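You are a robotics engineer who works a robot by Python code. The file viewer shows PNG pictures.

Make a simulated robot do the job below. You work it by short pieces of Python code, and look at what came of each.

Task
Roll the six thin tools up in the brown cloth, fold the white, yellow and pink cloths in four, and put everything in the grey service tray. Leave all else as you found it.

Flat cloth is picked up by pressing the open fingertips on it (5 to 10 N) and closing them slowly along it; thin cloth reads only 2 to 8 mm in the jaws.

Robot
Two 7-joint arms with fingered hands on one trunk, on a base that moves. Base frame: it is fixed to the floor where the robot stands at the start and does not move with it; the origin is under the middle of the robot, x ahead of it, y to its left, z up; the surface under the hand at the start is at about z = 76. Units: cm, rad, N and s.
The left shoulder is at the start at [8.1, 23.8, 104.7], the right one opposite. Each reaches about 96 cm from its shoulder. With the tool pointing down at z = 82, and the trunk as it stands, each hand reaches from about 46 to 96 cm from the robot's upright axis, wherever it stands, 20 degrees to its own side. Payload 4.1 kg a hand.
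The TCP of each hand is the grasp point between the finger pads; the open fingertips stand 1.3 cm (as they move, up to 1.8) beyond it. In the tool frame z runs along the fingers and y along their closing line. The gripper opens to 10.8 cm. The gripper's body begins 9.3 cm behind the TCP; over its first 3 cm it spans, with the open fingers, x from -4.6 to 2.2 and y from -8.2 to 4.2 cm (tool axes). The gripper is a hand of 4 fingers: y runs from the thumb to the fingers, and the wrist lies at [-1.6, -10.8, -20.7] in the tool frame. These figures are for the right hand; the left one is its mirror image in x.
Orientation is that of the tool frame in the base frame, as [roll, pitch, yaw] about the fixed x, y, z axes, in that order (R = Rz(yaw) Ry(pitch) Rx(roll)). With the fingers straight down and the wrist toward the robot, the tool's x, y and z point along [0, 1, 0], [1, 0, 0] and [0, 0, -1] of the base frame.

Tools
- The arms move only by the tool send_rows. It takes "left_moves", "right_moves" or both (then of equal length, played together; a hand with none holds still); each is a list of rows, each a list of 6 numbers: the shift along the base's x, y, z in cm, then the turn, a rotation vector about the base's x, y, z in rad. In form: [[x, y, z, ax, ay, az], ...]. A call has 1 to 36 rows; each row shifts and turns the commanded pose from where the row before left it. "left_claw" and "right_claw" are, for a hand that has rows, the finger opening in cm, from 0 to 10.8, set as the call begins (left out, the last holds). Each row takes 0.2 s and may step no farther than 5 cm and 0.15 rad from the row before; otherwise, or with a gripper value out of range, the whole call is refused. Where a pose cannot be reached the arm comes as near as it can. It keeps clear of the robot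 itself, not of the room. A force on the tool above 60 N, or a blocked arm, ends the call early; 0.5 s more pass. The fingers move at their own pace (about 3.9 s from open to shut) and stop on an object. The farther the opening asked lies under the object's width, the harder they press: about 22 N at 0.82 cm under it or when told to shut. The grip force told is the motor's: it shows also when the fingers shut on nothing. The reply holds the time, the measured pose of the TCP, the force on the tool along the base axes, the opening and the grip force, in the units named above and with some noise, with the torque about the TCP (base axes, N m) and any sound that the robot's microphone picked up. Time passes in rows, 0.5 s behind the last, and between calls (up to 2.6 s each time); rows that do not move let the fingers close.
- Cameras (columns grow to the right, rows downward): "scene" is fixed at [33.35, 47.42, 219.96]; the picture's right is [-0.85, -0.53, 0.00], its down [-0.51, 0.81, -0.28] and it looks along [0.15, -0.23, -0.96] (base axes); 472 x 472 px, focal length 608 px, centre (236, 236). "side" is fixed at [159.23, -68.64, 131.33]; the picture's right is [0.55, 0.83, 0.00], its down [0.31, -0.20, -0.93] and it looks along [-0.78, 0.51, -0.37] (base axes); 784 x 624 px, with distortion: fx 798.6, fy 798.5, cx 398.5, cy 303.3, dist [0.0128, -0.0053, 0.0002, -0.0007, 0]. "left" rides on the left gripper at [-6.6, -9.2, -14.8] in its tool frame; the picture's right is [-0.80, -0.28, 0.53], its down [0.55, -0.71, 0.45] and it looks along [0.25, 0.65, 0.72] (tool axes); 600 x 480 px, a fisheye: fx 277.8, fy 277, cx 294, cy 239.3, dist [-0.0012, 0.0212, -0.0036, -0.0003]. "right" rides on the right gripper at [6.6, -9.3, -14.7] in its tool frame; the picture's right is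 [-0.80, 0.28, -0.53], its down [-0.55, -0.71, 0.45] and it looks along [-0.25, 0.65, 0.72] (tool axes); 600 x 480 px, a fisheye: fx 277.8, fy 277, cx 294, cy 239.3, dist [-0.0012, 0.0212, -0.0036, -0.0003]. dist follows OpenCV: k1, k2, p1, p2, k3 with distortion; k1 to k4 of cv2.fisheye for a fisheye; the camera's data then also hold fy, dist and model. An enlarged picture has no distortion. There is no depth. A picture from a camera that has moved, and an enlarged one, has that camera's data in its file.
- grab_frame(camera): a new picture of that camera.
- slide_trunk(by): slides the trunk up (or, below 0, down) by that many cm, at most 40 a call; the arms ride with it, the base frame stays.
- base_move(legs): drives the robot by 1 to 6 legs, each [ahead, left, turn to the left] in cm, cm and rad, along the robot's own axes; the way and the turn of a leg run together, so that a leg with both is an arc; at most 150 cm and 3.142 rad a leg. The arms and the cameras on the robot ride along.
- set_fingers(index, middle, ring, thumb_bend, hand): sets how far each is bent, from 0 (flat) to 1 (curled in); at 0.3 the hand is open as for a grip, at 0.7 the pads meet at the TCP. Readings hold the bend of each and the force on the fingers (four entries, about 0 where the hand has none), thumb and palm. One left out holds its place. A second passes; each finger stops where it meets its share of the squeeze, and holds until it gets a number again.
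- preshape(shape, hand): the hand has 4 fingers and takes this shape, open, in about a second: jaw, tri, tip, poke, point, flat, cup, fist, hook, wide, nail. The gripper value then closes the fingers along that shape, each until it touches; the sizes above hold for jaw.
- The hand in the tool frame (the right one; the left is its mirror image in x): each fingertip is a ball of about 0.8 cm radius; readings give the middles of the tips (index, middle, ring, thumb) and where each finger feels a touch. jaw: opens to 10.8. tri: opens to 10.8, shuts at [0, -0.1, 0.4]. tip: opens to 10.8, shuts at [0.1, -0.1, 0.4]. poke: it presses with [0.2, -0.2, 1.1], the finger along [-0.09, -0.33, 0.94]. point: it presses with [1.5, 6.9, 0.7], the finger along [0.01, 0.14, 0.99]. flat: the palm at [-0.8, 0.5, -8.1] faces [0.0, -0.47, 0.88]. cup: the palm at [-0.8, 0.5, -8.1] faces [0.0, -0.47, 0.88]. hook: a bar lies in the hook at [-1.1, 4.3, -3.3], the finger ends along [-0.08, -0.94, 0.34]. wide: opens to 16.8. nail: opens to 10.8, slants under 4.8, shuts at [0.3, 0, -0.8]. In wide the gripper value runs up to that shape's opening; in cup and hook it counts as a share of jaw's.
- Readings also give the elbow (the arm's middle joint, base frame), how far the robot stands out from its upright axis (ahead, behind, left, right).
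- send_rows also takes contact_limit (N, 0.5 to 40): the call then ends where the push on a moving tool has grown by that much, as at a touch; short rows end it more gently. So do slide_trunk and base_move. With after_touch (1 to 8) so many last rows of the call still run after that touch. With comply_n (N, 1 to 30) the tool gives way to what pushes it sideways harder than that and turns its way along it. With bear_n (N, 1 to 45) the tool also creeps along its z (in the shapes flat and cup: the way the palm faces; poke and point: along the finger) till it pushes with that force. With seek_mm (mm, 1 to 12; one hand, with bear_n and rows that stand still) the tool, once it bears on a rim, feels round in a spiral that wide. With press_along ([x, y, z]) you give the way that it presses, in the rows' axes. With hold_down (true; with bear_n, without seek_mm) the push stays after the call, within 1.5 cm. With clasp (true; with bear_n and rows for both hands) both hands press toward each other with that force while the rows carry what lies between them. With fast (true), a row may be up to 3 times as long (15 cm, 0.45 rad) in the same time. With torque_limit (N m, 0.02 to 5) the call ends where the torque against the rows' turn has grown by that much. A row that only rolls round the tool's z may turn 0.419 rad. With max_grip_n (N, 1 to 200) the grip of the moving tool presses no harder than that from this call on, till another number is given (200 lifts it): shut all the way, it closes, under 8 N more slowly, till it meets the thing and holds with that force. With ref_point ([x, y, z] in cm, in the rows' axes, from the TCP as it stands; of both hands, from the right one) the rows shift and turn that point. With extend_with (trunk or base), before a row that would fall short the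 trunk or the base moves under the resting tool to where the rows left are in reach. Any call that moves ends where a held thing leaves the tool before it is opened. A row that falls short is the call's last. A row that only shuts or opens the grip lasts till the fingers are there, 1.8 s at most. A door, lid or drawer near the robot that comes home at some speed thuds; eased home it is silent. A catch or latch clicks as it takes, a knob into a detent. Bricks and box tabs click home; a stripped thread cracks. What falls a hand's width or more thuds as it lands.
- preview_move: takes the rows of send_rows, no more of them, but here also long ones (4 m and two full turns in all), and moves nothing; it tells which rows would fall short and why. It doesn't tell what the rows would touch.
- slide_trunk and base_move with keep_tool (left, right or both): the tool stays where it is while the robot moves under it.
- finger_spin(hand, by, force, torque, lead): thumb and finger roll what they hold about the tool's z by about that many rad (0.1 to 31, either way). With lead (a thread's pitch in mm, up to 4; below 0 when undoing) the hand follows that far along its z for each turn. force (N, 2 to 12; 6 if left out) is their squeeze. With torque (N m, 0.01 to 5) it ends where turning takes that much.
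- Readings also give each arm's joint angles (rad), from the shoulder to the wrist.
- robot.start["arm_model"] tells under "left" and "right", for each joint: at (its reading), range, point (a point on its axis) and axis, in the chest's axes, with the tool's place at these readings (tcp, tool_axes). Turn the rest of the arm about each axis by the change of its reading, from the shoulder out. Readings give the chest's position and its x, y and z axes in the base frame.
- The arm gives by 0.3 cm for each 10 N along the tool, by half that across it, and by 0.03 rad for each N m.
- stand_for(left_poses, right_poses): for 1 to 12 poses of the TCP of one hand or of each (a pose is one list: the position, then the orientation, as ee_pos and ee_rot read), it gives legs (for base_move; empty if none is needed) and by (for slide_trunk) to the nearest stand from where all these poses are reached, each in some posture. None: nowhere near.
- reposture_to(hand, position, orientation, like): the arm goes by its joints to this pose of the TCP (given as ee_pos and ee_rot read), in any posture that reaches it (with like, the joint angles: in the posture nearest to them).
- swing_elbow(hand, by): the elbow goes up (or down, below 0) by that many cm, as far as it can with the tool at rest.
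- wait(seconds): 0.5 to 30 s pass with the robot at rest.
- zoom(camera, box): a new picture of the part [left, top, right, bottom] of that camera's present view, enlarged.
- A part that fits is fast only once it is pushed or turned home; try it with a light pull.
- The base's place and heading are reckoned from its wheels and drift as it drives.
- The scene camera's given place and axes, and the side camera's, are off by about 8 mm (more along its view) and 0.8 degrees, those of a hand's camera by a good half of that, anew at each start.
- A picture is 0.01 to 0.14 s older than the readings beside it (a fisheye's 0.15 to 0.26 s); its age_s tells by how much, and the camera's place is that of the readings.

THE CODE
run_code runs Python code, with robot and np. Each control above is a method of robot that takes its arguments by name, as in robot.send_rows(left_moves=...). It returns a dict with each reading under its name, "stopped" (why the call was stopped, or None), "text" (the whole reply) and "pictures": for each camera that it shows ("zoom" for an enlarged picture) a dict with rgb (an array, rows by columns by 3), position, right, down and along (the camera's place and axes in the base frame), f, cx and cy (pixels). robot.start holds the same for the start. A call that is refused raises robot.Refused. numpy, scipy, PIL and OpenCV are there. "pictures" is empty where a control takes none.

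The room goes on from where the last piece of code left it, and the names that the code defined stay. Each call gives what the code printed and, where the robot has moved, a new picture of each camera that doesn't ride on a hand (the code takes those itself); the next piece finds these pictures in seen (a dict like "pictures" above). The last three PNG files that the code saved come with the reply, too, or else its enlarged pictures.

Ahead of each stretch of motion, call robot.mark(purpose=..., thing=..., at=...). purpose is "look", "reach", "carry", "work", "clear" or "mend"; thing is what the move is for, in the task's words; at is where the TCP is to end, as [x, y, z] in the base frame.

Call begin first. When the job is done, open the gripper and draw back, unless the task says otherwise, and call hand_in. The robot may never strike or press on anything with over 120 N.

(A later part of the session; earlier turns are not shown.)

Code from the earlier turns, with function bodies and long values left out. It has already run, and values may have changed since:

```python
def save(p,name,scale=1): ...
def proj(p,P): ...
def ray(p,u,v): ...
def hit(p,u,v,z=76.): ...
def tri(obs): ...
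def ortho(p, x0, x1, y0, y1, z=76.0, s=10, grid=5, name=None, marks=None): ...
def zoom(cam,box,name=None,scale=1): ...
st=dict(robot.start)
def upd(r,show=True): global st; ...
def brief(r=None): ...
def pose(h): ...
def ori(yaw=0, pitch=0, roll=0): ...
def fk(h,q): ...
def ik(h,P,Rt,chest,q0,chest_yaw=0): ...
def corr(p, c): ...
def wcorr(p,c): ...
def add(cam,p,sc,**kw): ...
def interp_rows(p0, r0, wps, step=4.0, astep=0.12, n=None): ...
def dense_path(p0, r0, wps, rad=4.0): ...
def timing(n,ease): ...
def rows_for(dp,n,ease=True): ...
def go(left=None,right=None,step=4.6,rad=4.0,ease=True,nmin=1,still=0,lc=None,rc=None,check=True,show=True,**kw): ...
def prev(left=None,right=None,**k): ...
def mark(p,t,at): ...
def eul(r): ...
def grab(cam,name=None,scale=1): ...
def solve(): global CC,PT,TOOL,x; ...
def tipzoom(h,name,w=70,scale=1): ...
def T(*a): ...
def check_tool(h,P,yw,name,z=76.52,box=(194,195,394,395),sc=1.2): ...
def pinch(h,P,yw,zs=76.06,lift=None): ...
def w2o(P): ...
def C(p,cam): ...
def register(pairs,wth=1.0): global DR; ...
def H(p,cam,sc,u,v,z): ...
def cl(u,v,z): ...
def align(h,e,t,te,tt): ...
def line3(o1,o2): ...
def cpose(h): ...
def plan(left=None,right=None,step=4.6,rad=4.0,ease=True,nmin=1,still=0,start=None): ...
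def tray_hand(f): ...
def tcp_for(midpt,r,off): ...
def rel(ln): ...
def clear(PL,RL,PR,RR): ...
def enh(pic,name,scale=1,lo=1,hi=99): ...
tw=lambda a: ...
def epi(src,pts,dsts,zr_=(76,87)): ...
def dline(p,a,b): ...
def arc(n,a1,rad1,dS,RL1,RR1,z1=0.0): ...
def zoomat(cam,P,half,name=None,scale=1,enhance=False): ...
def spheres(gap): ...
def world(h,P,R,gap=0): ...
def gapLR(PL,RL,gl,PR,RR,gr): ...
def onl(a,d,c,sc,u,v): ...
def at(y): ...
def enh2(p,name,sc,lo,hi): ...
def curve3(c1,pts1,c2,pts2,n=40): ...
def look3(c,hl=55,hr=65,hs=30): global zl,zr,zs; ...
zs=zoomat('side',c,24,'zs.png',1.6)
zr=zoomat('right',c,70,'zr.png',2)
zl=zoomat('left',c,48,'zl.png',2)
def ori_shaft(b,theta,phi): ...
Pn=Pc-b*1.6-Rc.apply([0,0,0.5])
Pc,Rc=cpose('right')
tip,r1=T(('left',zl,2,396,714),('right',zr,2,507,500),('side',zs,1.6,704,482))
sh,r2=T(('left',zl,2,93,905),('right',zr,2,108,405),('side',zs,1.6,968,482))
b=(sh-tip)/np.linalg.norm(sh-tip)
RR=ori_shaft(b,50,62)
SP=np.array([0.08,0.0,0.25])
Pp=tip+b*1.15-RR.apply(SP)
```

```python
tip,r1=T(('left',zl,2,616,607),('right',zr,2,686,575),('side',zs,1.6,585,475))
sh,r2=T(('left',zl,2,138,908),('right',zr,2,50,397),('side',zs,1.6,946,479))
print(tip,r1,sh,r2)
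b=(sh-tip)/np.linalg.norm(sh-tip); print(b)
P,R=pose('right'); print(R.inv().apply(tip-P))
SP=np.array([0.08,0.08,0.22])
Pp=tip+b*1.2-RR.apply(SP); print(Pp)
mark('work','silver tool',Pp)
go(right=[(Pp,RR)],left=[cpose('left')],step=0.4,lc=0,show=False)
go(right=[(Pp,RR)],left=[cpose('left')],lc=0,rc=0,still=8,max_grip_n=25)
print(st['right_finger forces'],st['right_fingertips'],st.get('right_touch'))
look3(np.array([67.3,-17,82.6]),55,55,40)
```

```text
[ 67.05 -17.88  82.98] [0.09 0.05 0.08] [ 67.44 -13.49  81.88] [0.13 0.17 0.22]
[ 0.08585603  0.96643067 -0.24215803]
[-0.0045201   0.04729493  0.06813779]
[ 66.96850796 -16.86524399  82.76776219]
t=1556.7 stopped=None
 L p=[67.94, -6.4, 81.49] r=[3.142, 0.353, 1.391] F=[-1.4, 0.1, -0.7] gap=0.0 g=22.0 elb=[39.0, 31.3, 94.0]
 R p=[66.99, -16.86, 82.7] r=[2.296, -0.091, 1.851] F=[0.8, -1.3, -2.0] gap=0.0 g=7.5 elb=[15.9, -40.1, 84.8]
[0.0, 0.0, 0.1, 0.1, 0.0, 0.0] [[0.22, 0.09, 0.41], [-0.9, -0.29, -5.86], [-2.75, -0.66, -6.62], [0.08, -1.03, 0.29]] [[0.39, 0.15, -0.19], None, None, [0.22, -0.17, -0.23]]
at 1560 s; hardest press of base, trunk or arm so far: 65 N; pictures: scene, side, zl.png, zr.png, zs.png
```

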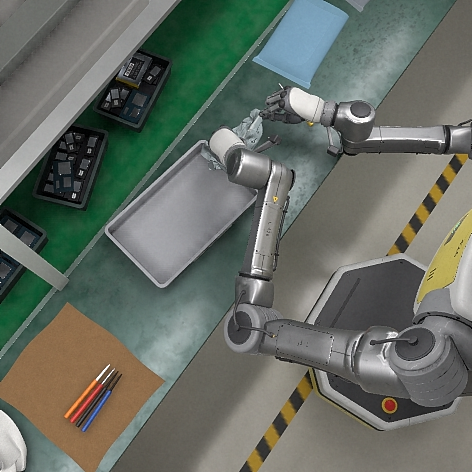

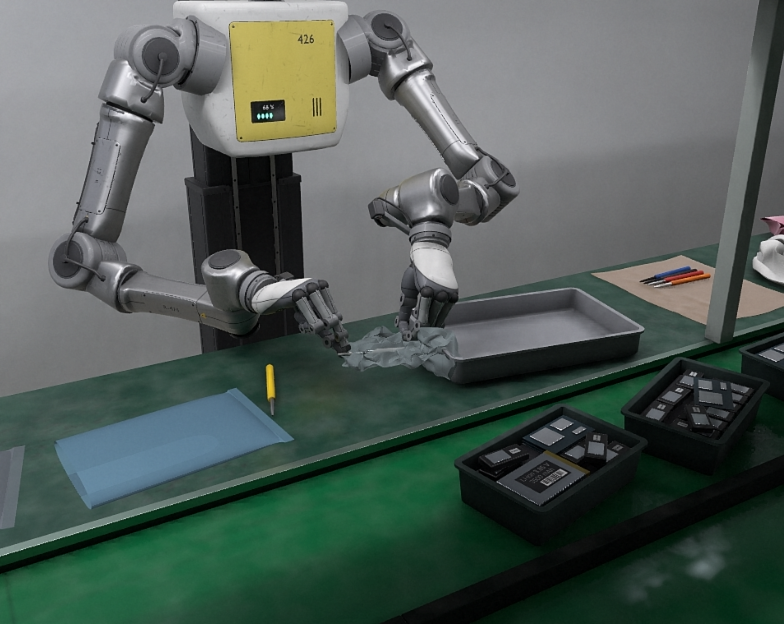

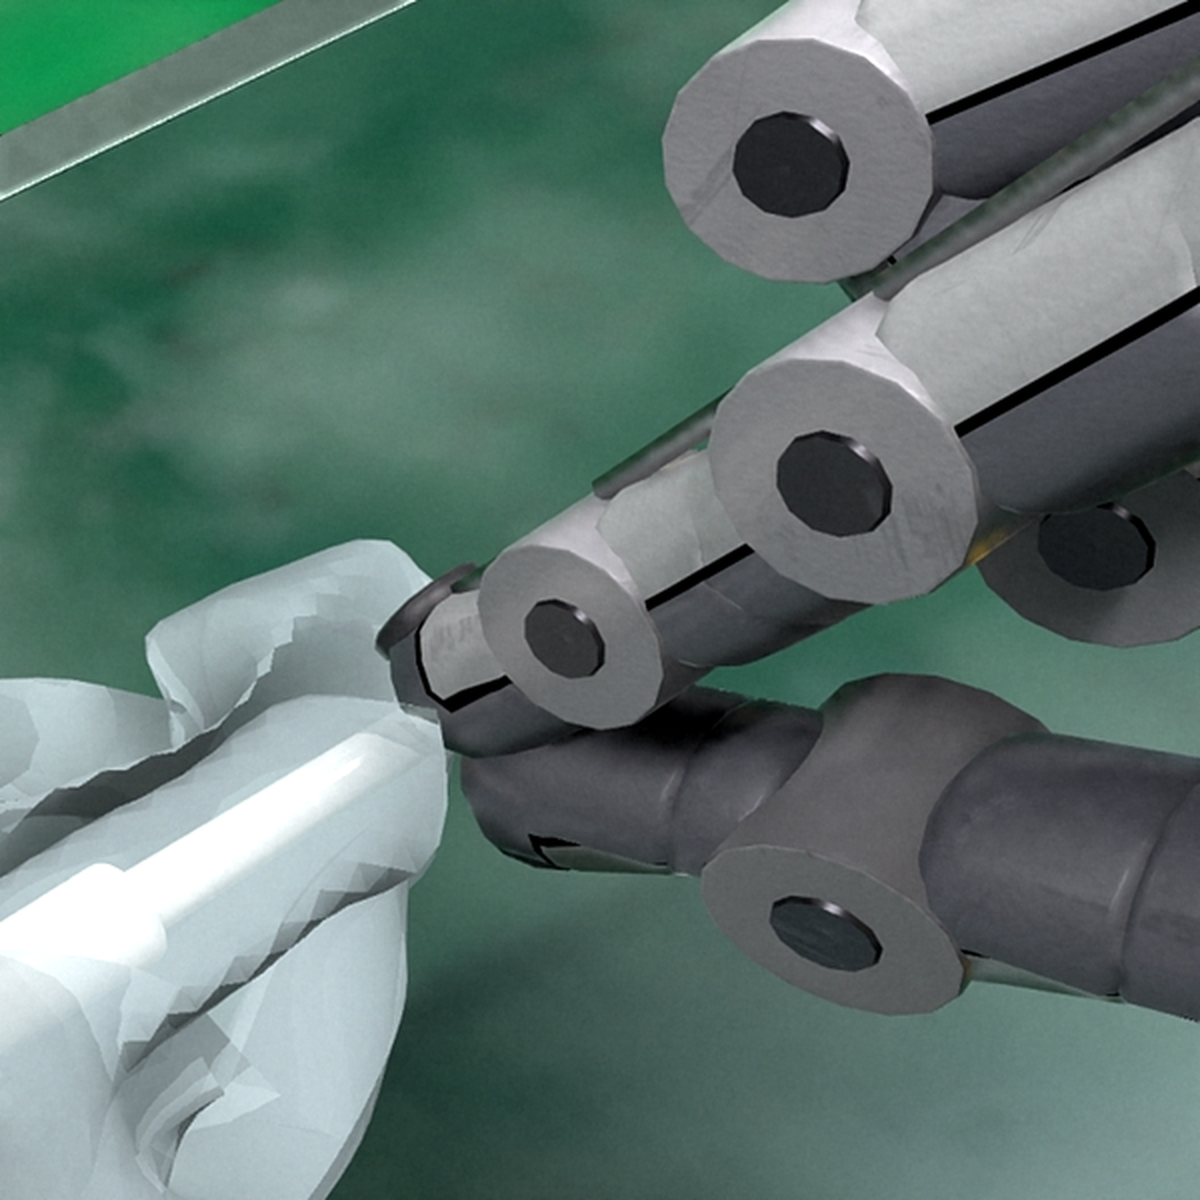

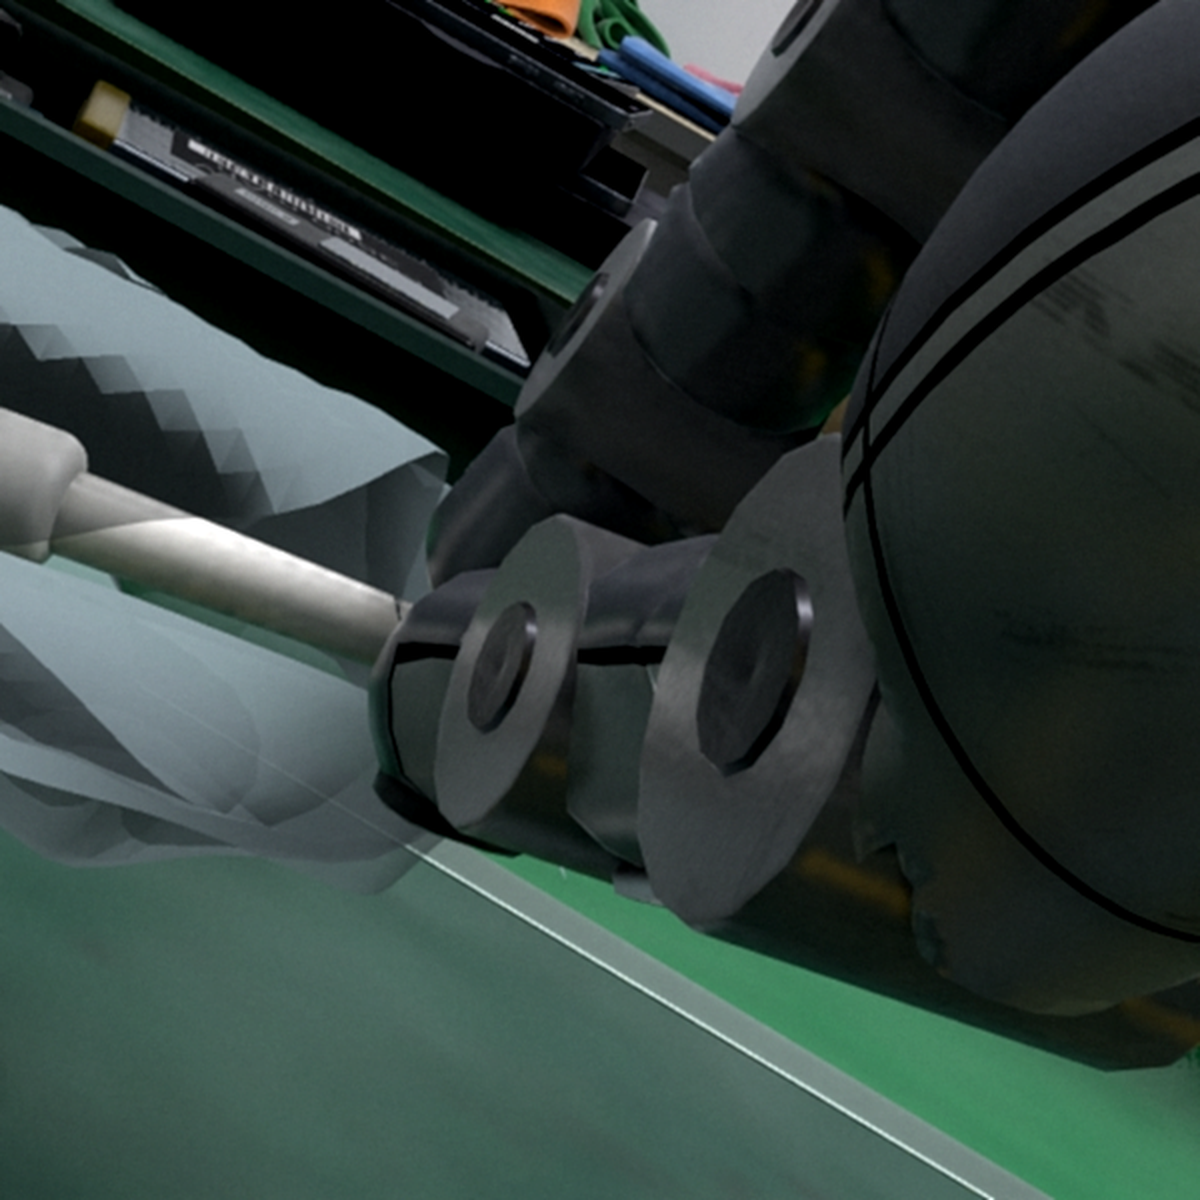

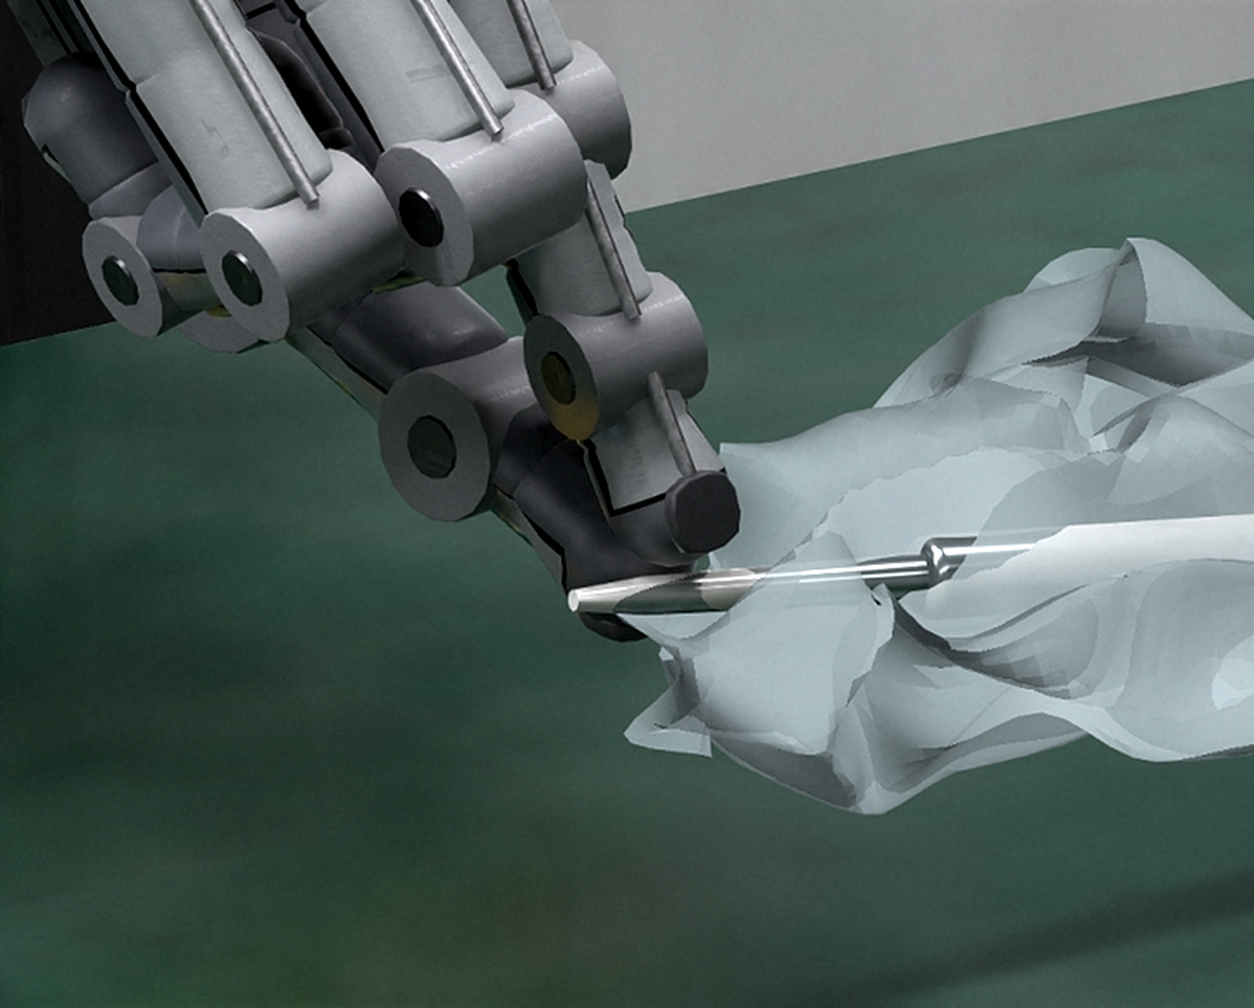

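```python
Pc,Rc=cpose('right')
mark('mend','silver tool',Pc-b*4.5)
Pn=Pc-b*1.5-Rc.apply([0,0,0.8])
go(right=[(Pn,Rc),(Pn-b*3.2+[0,0,0.5],Rc)],left=[cpose('left')],step=0.7,lc=0,rc=0.9)
import inspect
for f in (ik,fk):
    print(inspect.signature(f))
print(st['right_joint angles'])
RT=ori_shaft(b,8,22); PT_=np.array([67.0,-21.5,84.2])
print(RT.as_matrix().round(2),'wrist',PT_+RT.apply([-1.6,-10.8,-20.7]))
print(prev(right=[(PT_,RT),(PT_+b*4.5,RT)]))
print(gapLR(*cpose('left'),0,PT_+b*4.5,RT,1.2))
```

```text
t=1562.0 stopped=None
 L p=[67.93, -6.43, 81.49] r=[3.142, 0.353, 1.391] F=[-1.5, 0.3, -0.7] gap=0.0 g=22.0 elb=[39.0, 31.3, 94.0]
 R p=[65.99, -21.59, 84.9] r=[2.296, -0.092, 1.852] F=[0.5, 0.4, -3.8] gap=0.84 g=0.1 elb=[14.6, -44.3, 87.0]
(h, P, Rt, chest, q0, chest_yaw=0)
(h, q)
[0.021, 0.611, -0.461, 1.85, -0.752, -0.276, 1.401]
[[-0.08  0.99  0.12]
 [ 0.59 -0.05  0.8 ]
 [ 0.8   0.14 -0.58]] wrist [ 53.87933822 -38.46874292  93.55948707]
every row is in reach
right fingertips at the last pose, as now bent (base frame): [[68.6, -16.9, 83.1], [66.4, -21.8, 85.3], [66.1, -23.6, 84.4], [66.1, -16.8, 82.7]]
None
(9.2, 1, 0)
at 1562 s; hardest press of base, trunk or arm so far: 65 N; pictures: scene, side
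```

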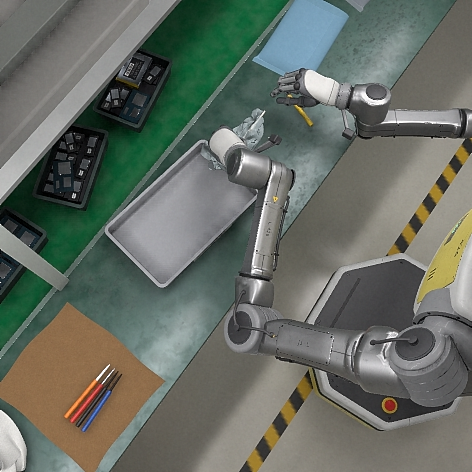

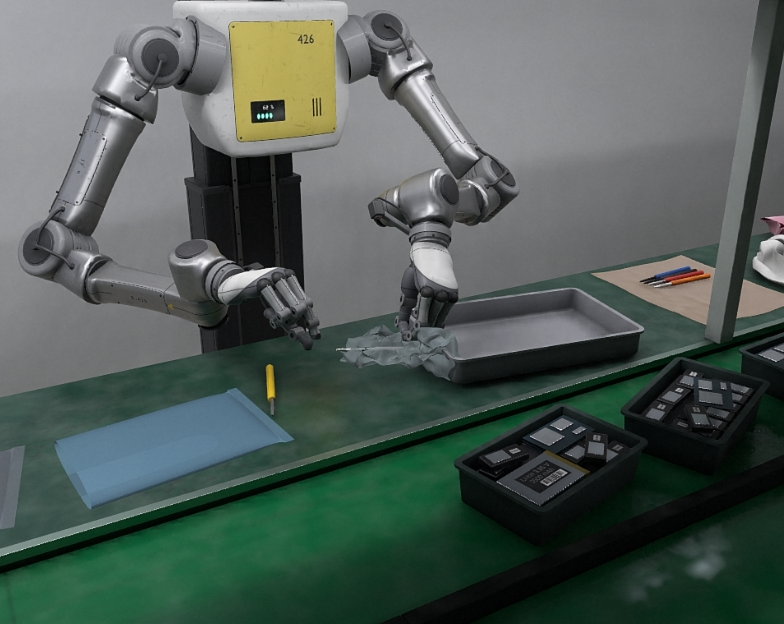

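```python
print(pose('right')[0],pose('left')[0])
mark('reach','silver tool',PT_)
upd(robot.preshape(shape='tri',hand='right'),False)
go(right=[(PT_,RT)],left=[cpose('left')],step=1,rad=0.07,lc=0,rc=1.3,still=5)
print(st['right_fingertips'],st['right_joint angles'])
look3(np.array([67.2,-19.3,83.2]),75,75,55)
```

```text
[ 65.99 -21.59  84.9 ] [67.93 -6.43 81.49]
t=1568.2 stopped=None
 L p=[67.94, -6.43, 81.49] r=[-3.142, 0.354, 1.391] F=[-0.7, 0.4, -0.3] gap=0.0 g=22.0 elb=[39.0, 31.3, 94.0]
 R p=[66.97, -21.52, 84.24] r=[2.913, -0.928, 1.702] F=[2.3, -1.8, -3.0] gap=1.21 g=0.0 elb=[25.3, -55.2, 102.5]
[[0.89, 1.46, 0.39], [-0.97, 1.33, 0.4], [-2.74, -0.79, -5.96], [-0.01, -1.48, 0.42]] [0.414, 1.091, -0.942, 1.792, 0.243, -0.058, 1.836]
at 1571 s; hardest press of base, trunk or arm so far: 65 N; pictures: scene, side, zl.png, zr.png, zs.png
```

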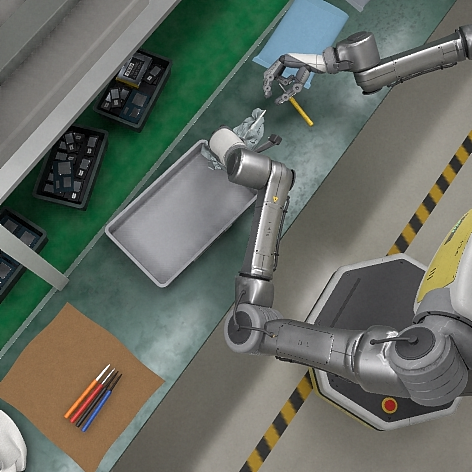

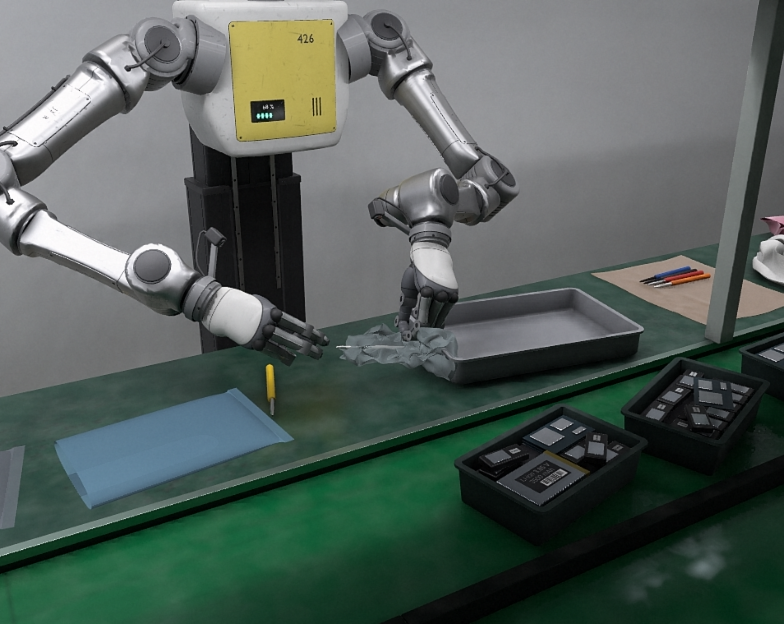

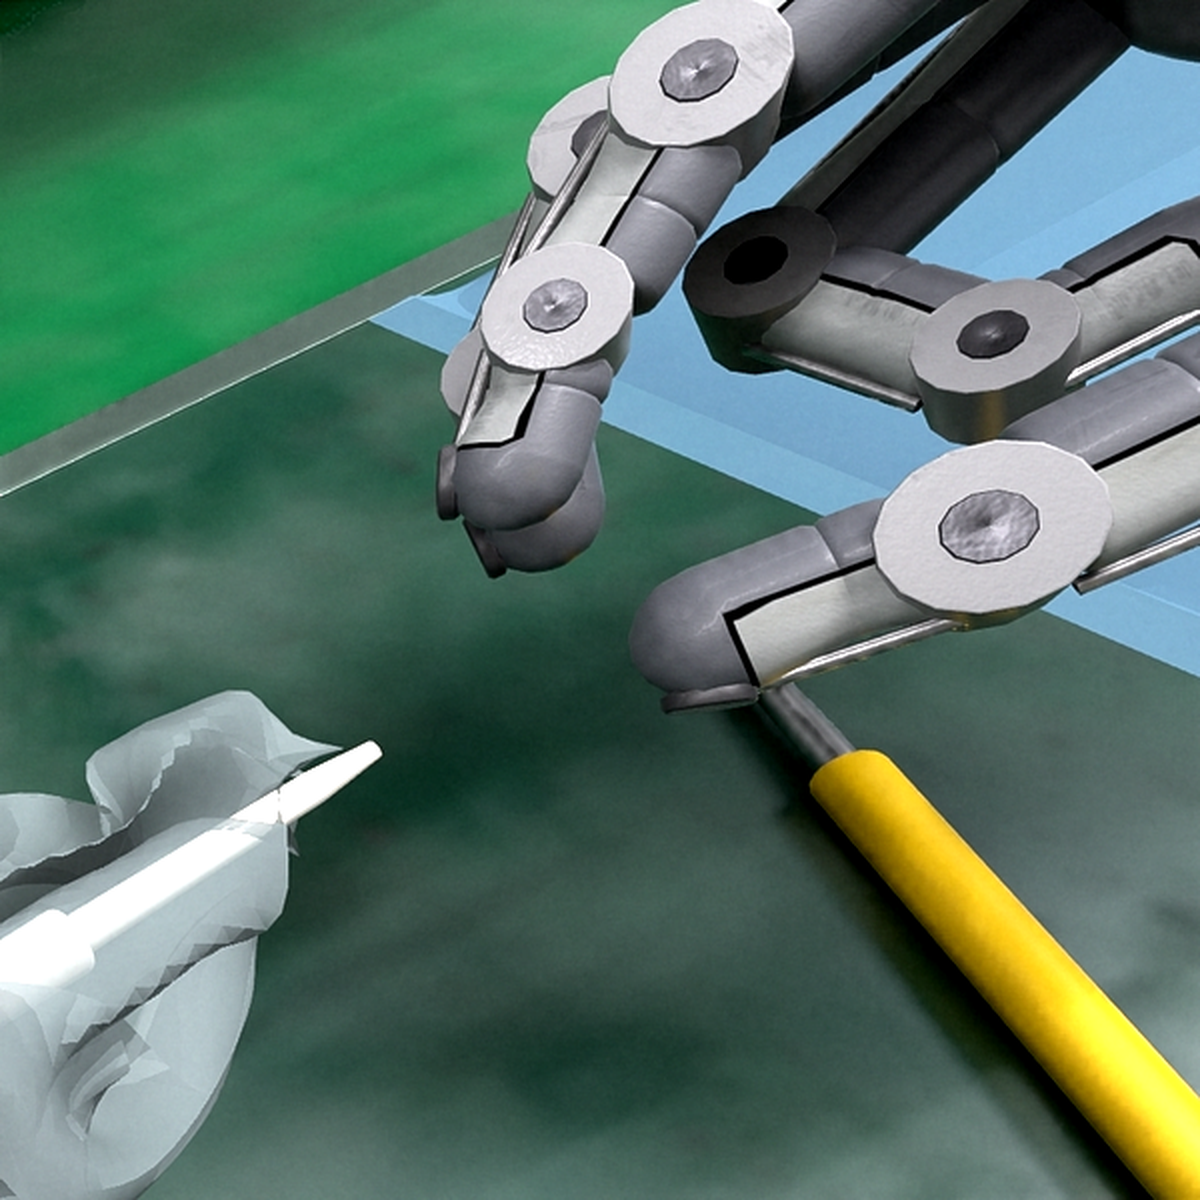

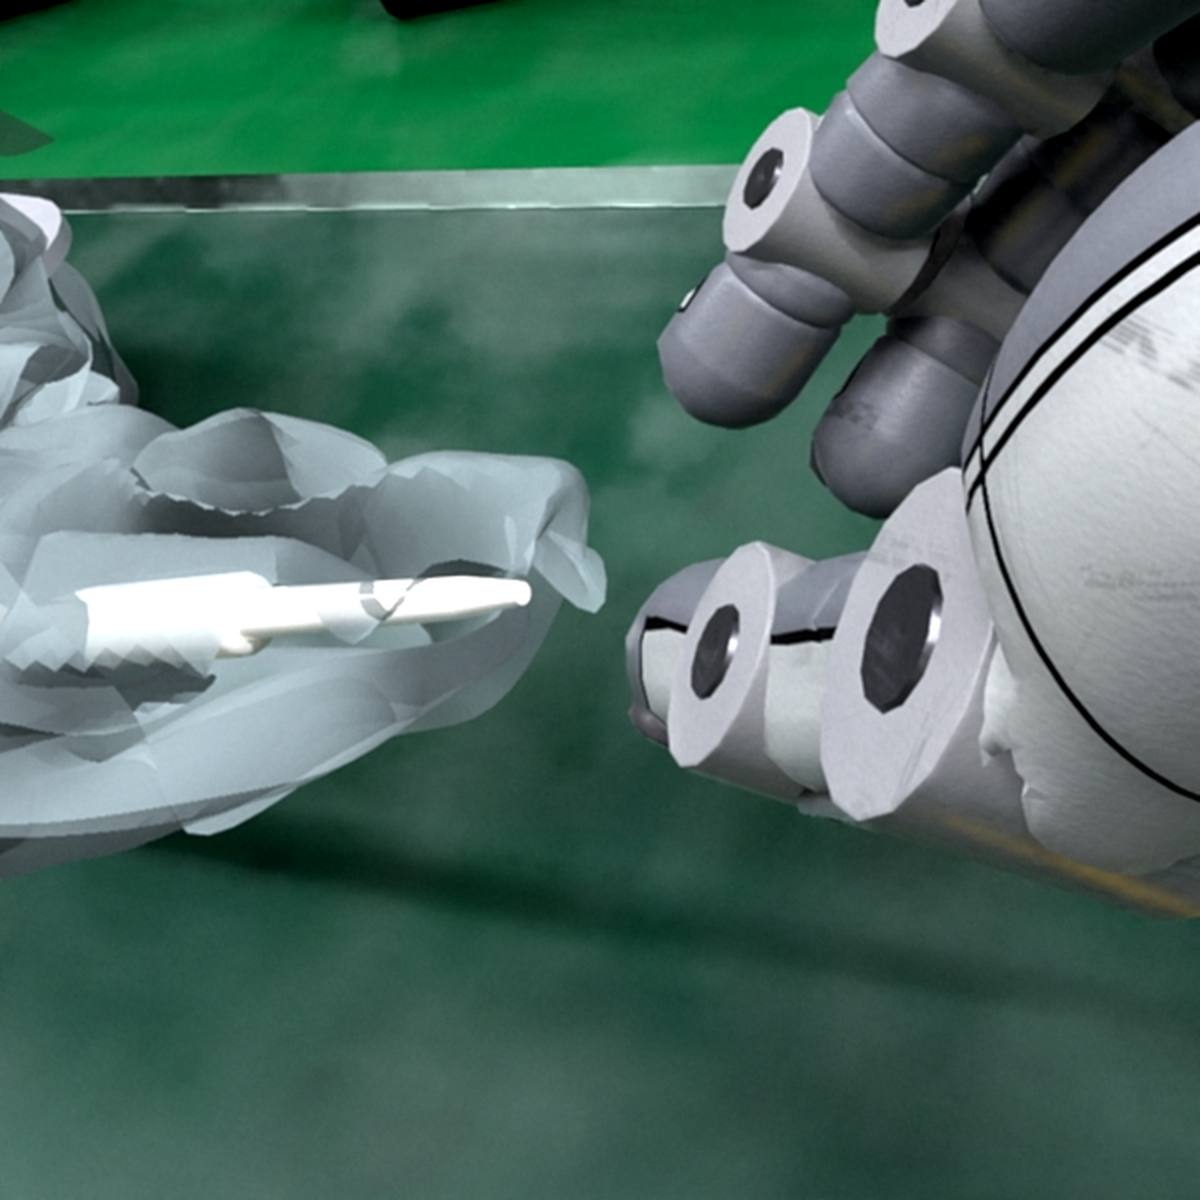

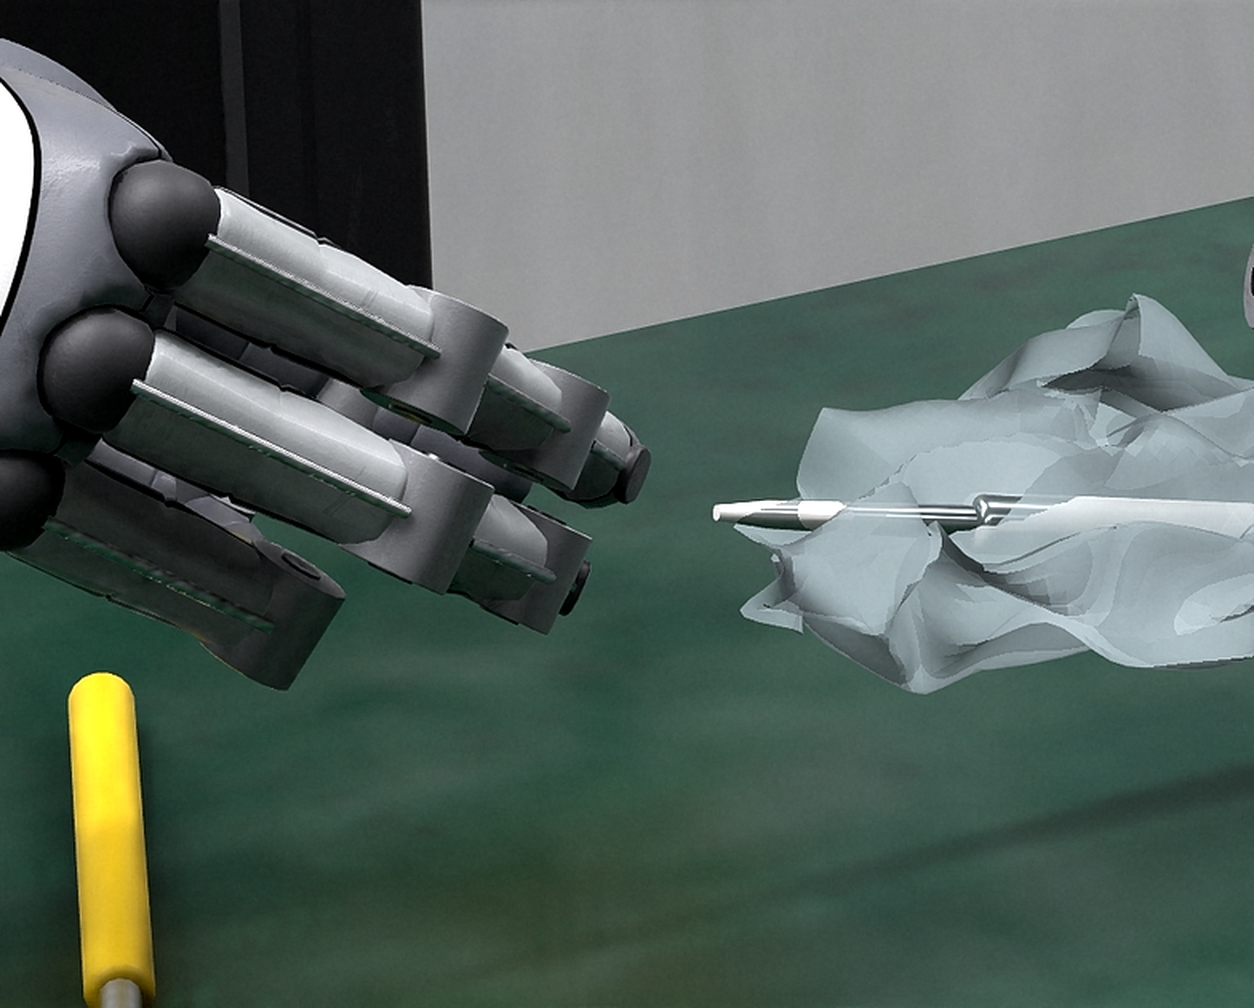

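```python
tip,r1=T(('left',zl,2,376,748),('right',zr,2,524,592),('side',zs,1.6,717,512))
sh,r2=T(('left',zl,2,80,932),('right',zr,2,262,612),('side',zs,1.6,984,510))
print(tip,r1,sh,r2)
b=(sh-tip)/np.linalg.norm(sh-tip); print(b)
look3(tip+b*1.8,28,28,22)
```

```text
[ 67.01 -17.83  82.74] [0.04 0.06 0.07] [ 67.45 -13.43  81.75] [0.12 0.18 0.26]
[ 0.09709996  0.97099964 -0.21847492]
at 1576 s; hardest press of base, trunk or arm so far: 65 N; pictures: zl.png, zr.png, zs.png
```

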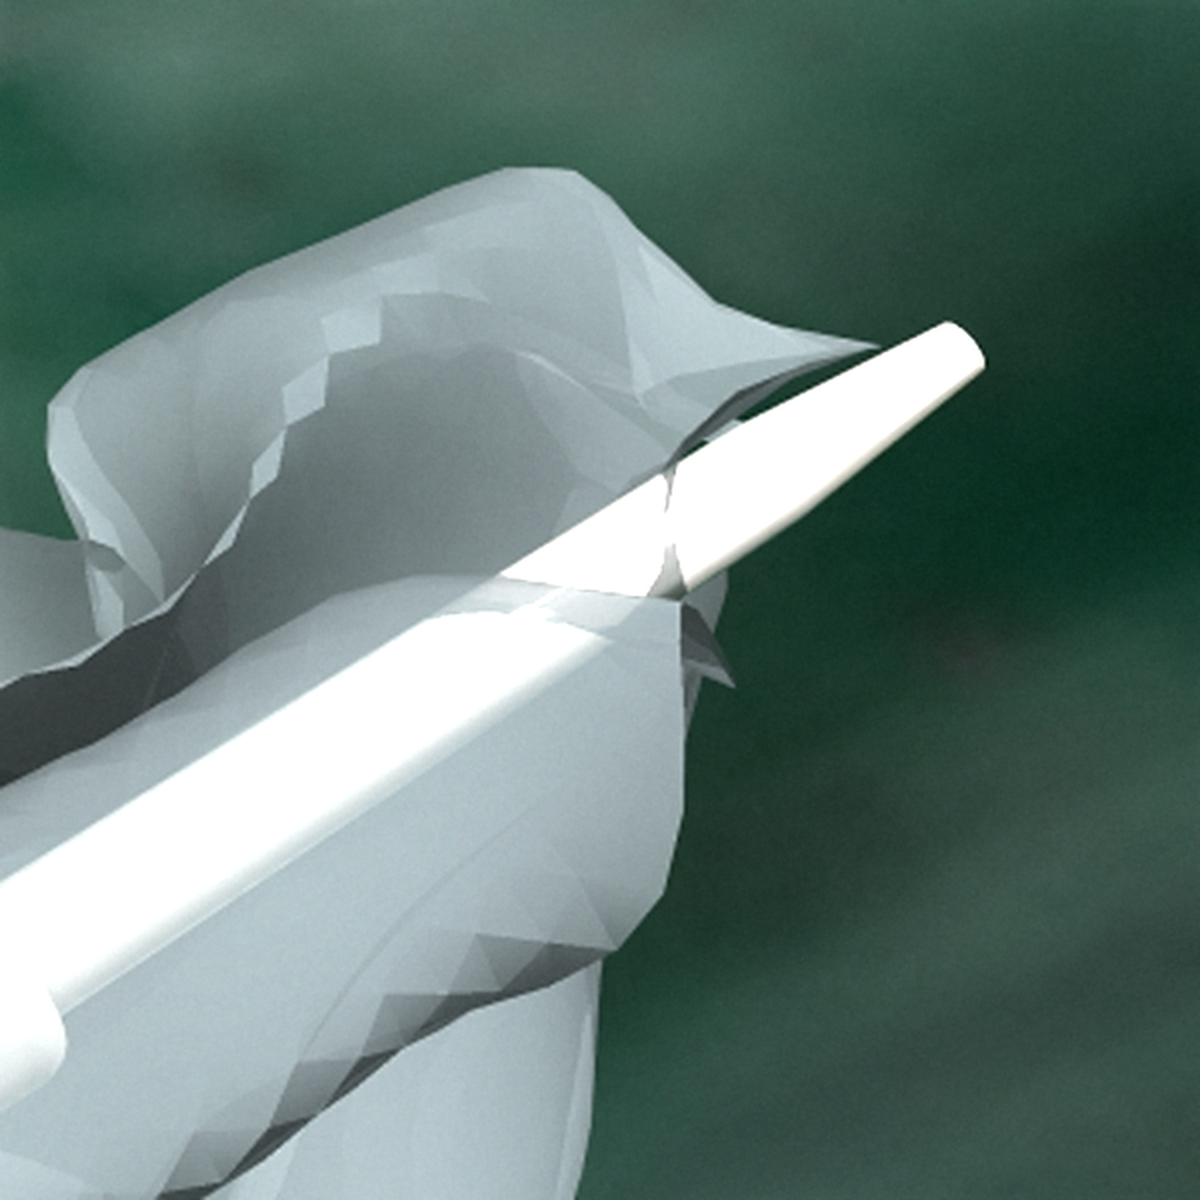

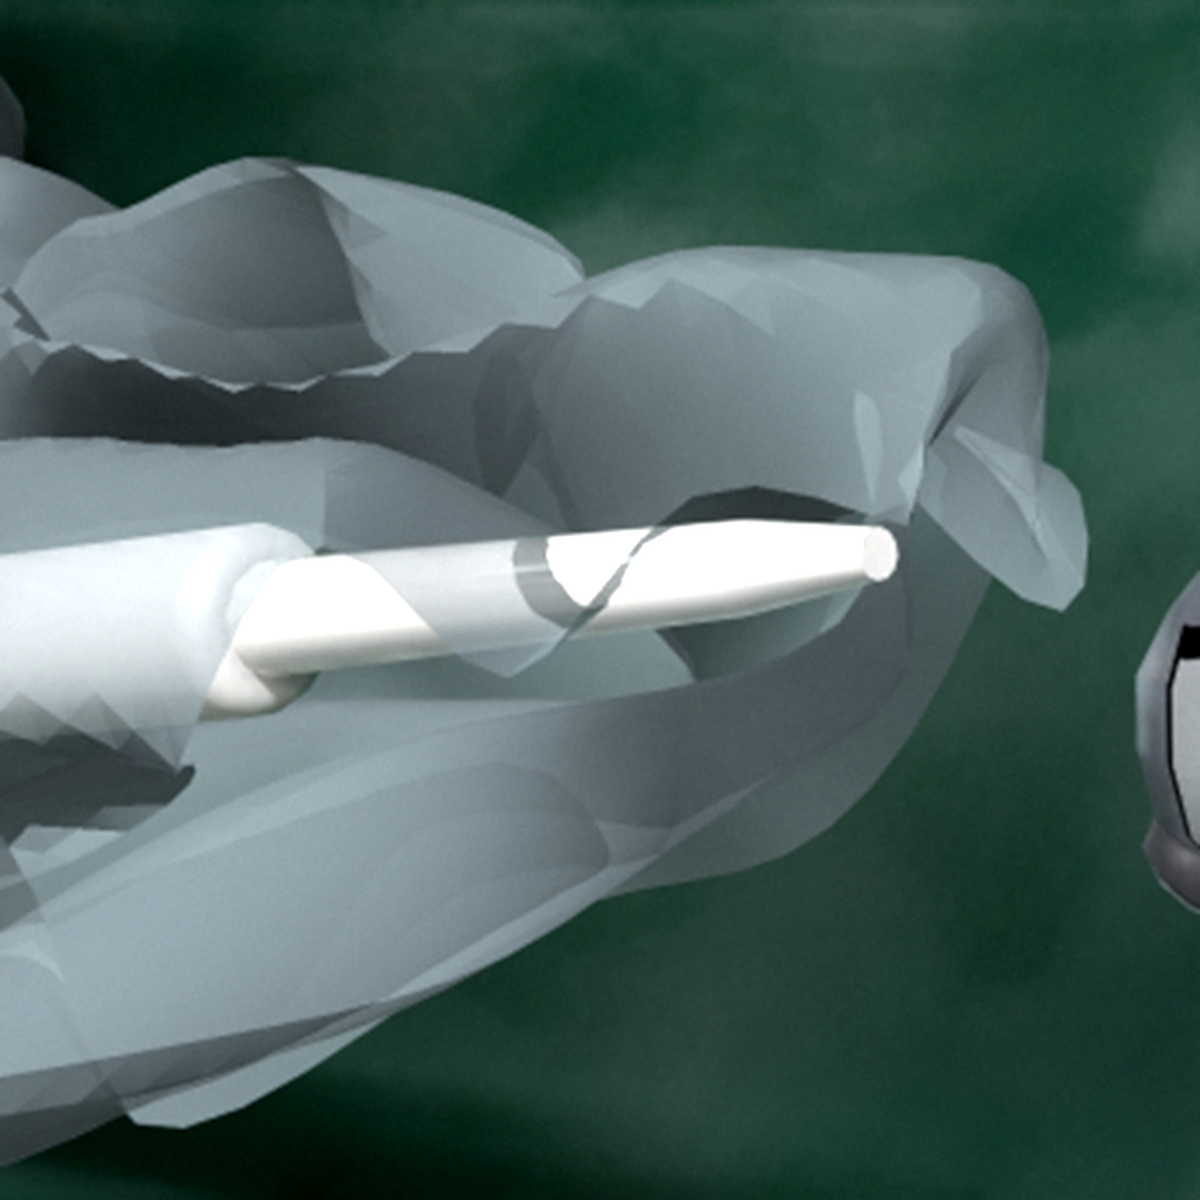

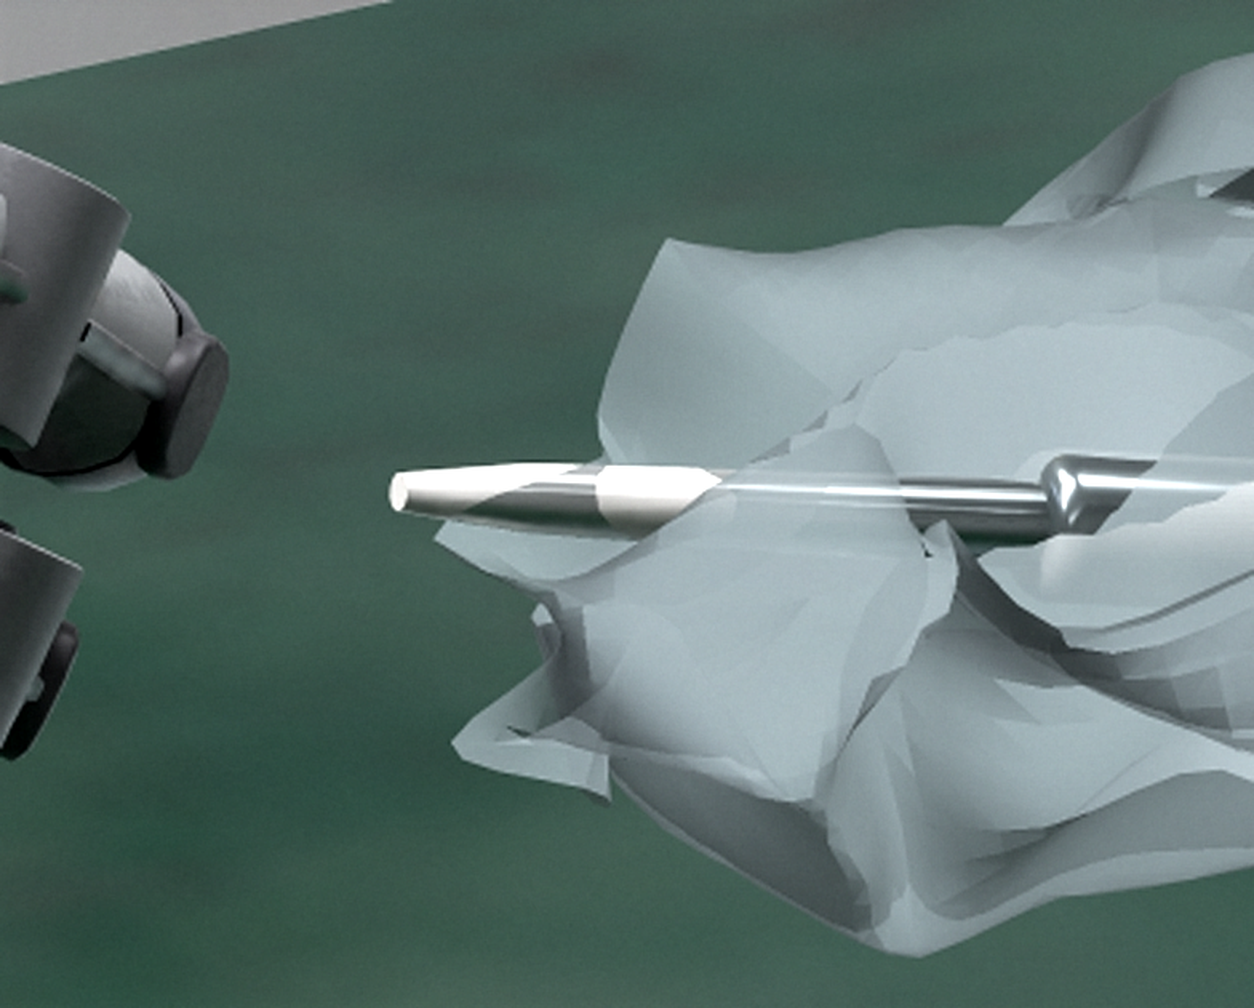

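```python
RT=ori_shaft(b,-8,15)
SP=np.array([-0.02,0.2,0.4])
Pp=tip+b*1.1-RT.apply(SP)
print(Pp,'wrist',Pp+RT.apply([-1.6,-10.8,-20.7]),gapLR(*cpose('left'),0,Pp,RT,1.2))
print([j['range'] for j in robot.start['arm_model']['right']['joints']] if 'joints' in robot.start['arm_model']['right'] else robot.start['arm_model']['right'].keys())
print(prev(right=[(Pp-b*3,RT),(Pp,RT)]))
mark('reach','silver tool',Pp)
go(right=[(Pp-b*3.2,RT),(Pp-b*1.3,RT)],left=[cpose('left')],step=0.6,rad=0.07,lc=0,still=2)
print(st['right_joint angles'])
look3(tip+b*0.8,45,45,35)
```

```text
[ 66.90298703 -17.08153702  82.72883295] wrist [ 54.92212208 -34.73966157  92.33817802] (9.4, 1, 0)
dict_keys(['at', 'range', 'point', 'axis', 'slides', 'tcp', 'tool_axes'])
every row is in reach
right fingertips at the last pose, as now bent (base frame): [[68.5, -16.5, 83.1], [68.2, -17.3, 81.5], [65.4, -23.5, 83.2], [65.5, -16.5, 82.7]]
None
t=1584.4 stopped=None
 L p=[67.94, -6.43, 81.51] r=[3.14, 0.353, 1.39] F=[0.2, 0.5, 0.0] gap=0.0 g=22.4 elb=[39.0, 31.3, 94.0]
 R p=[66.85, -18.28, 82.93] r=[-2.86, -1.067, 1.189] F=[3.0, -5.2, -2.9] gap=1.26 g=0.1 elb=[27.6, -54.2, 102.7]
[0.496, 1.068, -1.045, 1.81, 0.429, -0.126, 1.986]
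at 1587 s; hardest press of base, trunk or arm so far: 65 N; pictures: scene, side, zl.png, zr.png, zs.png
```

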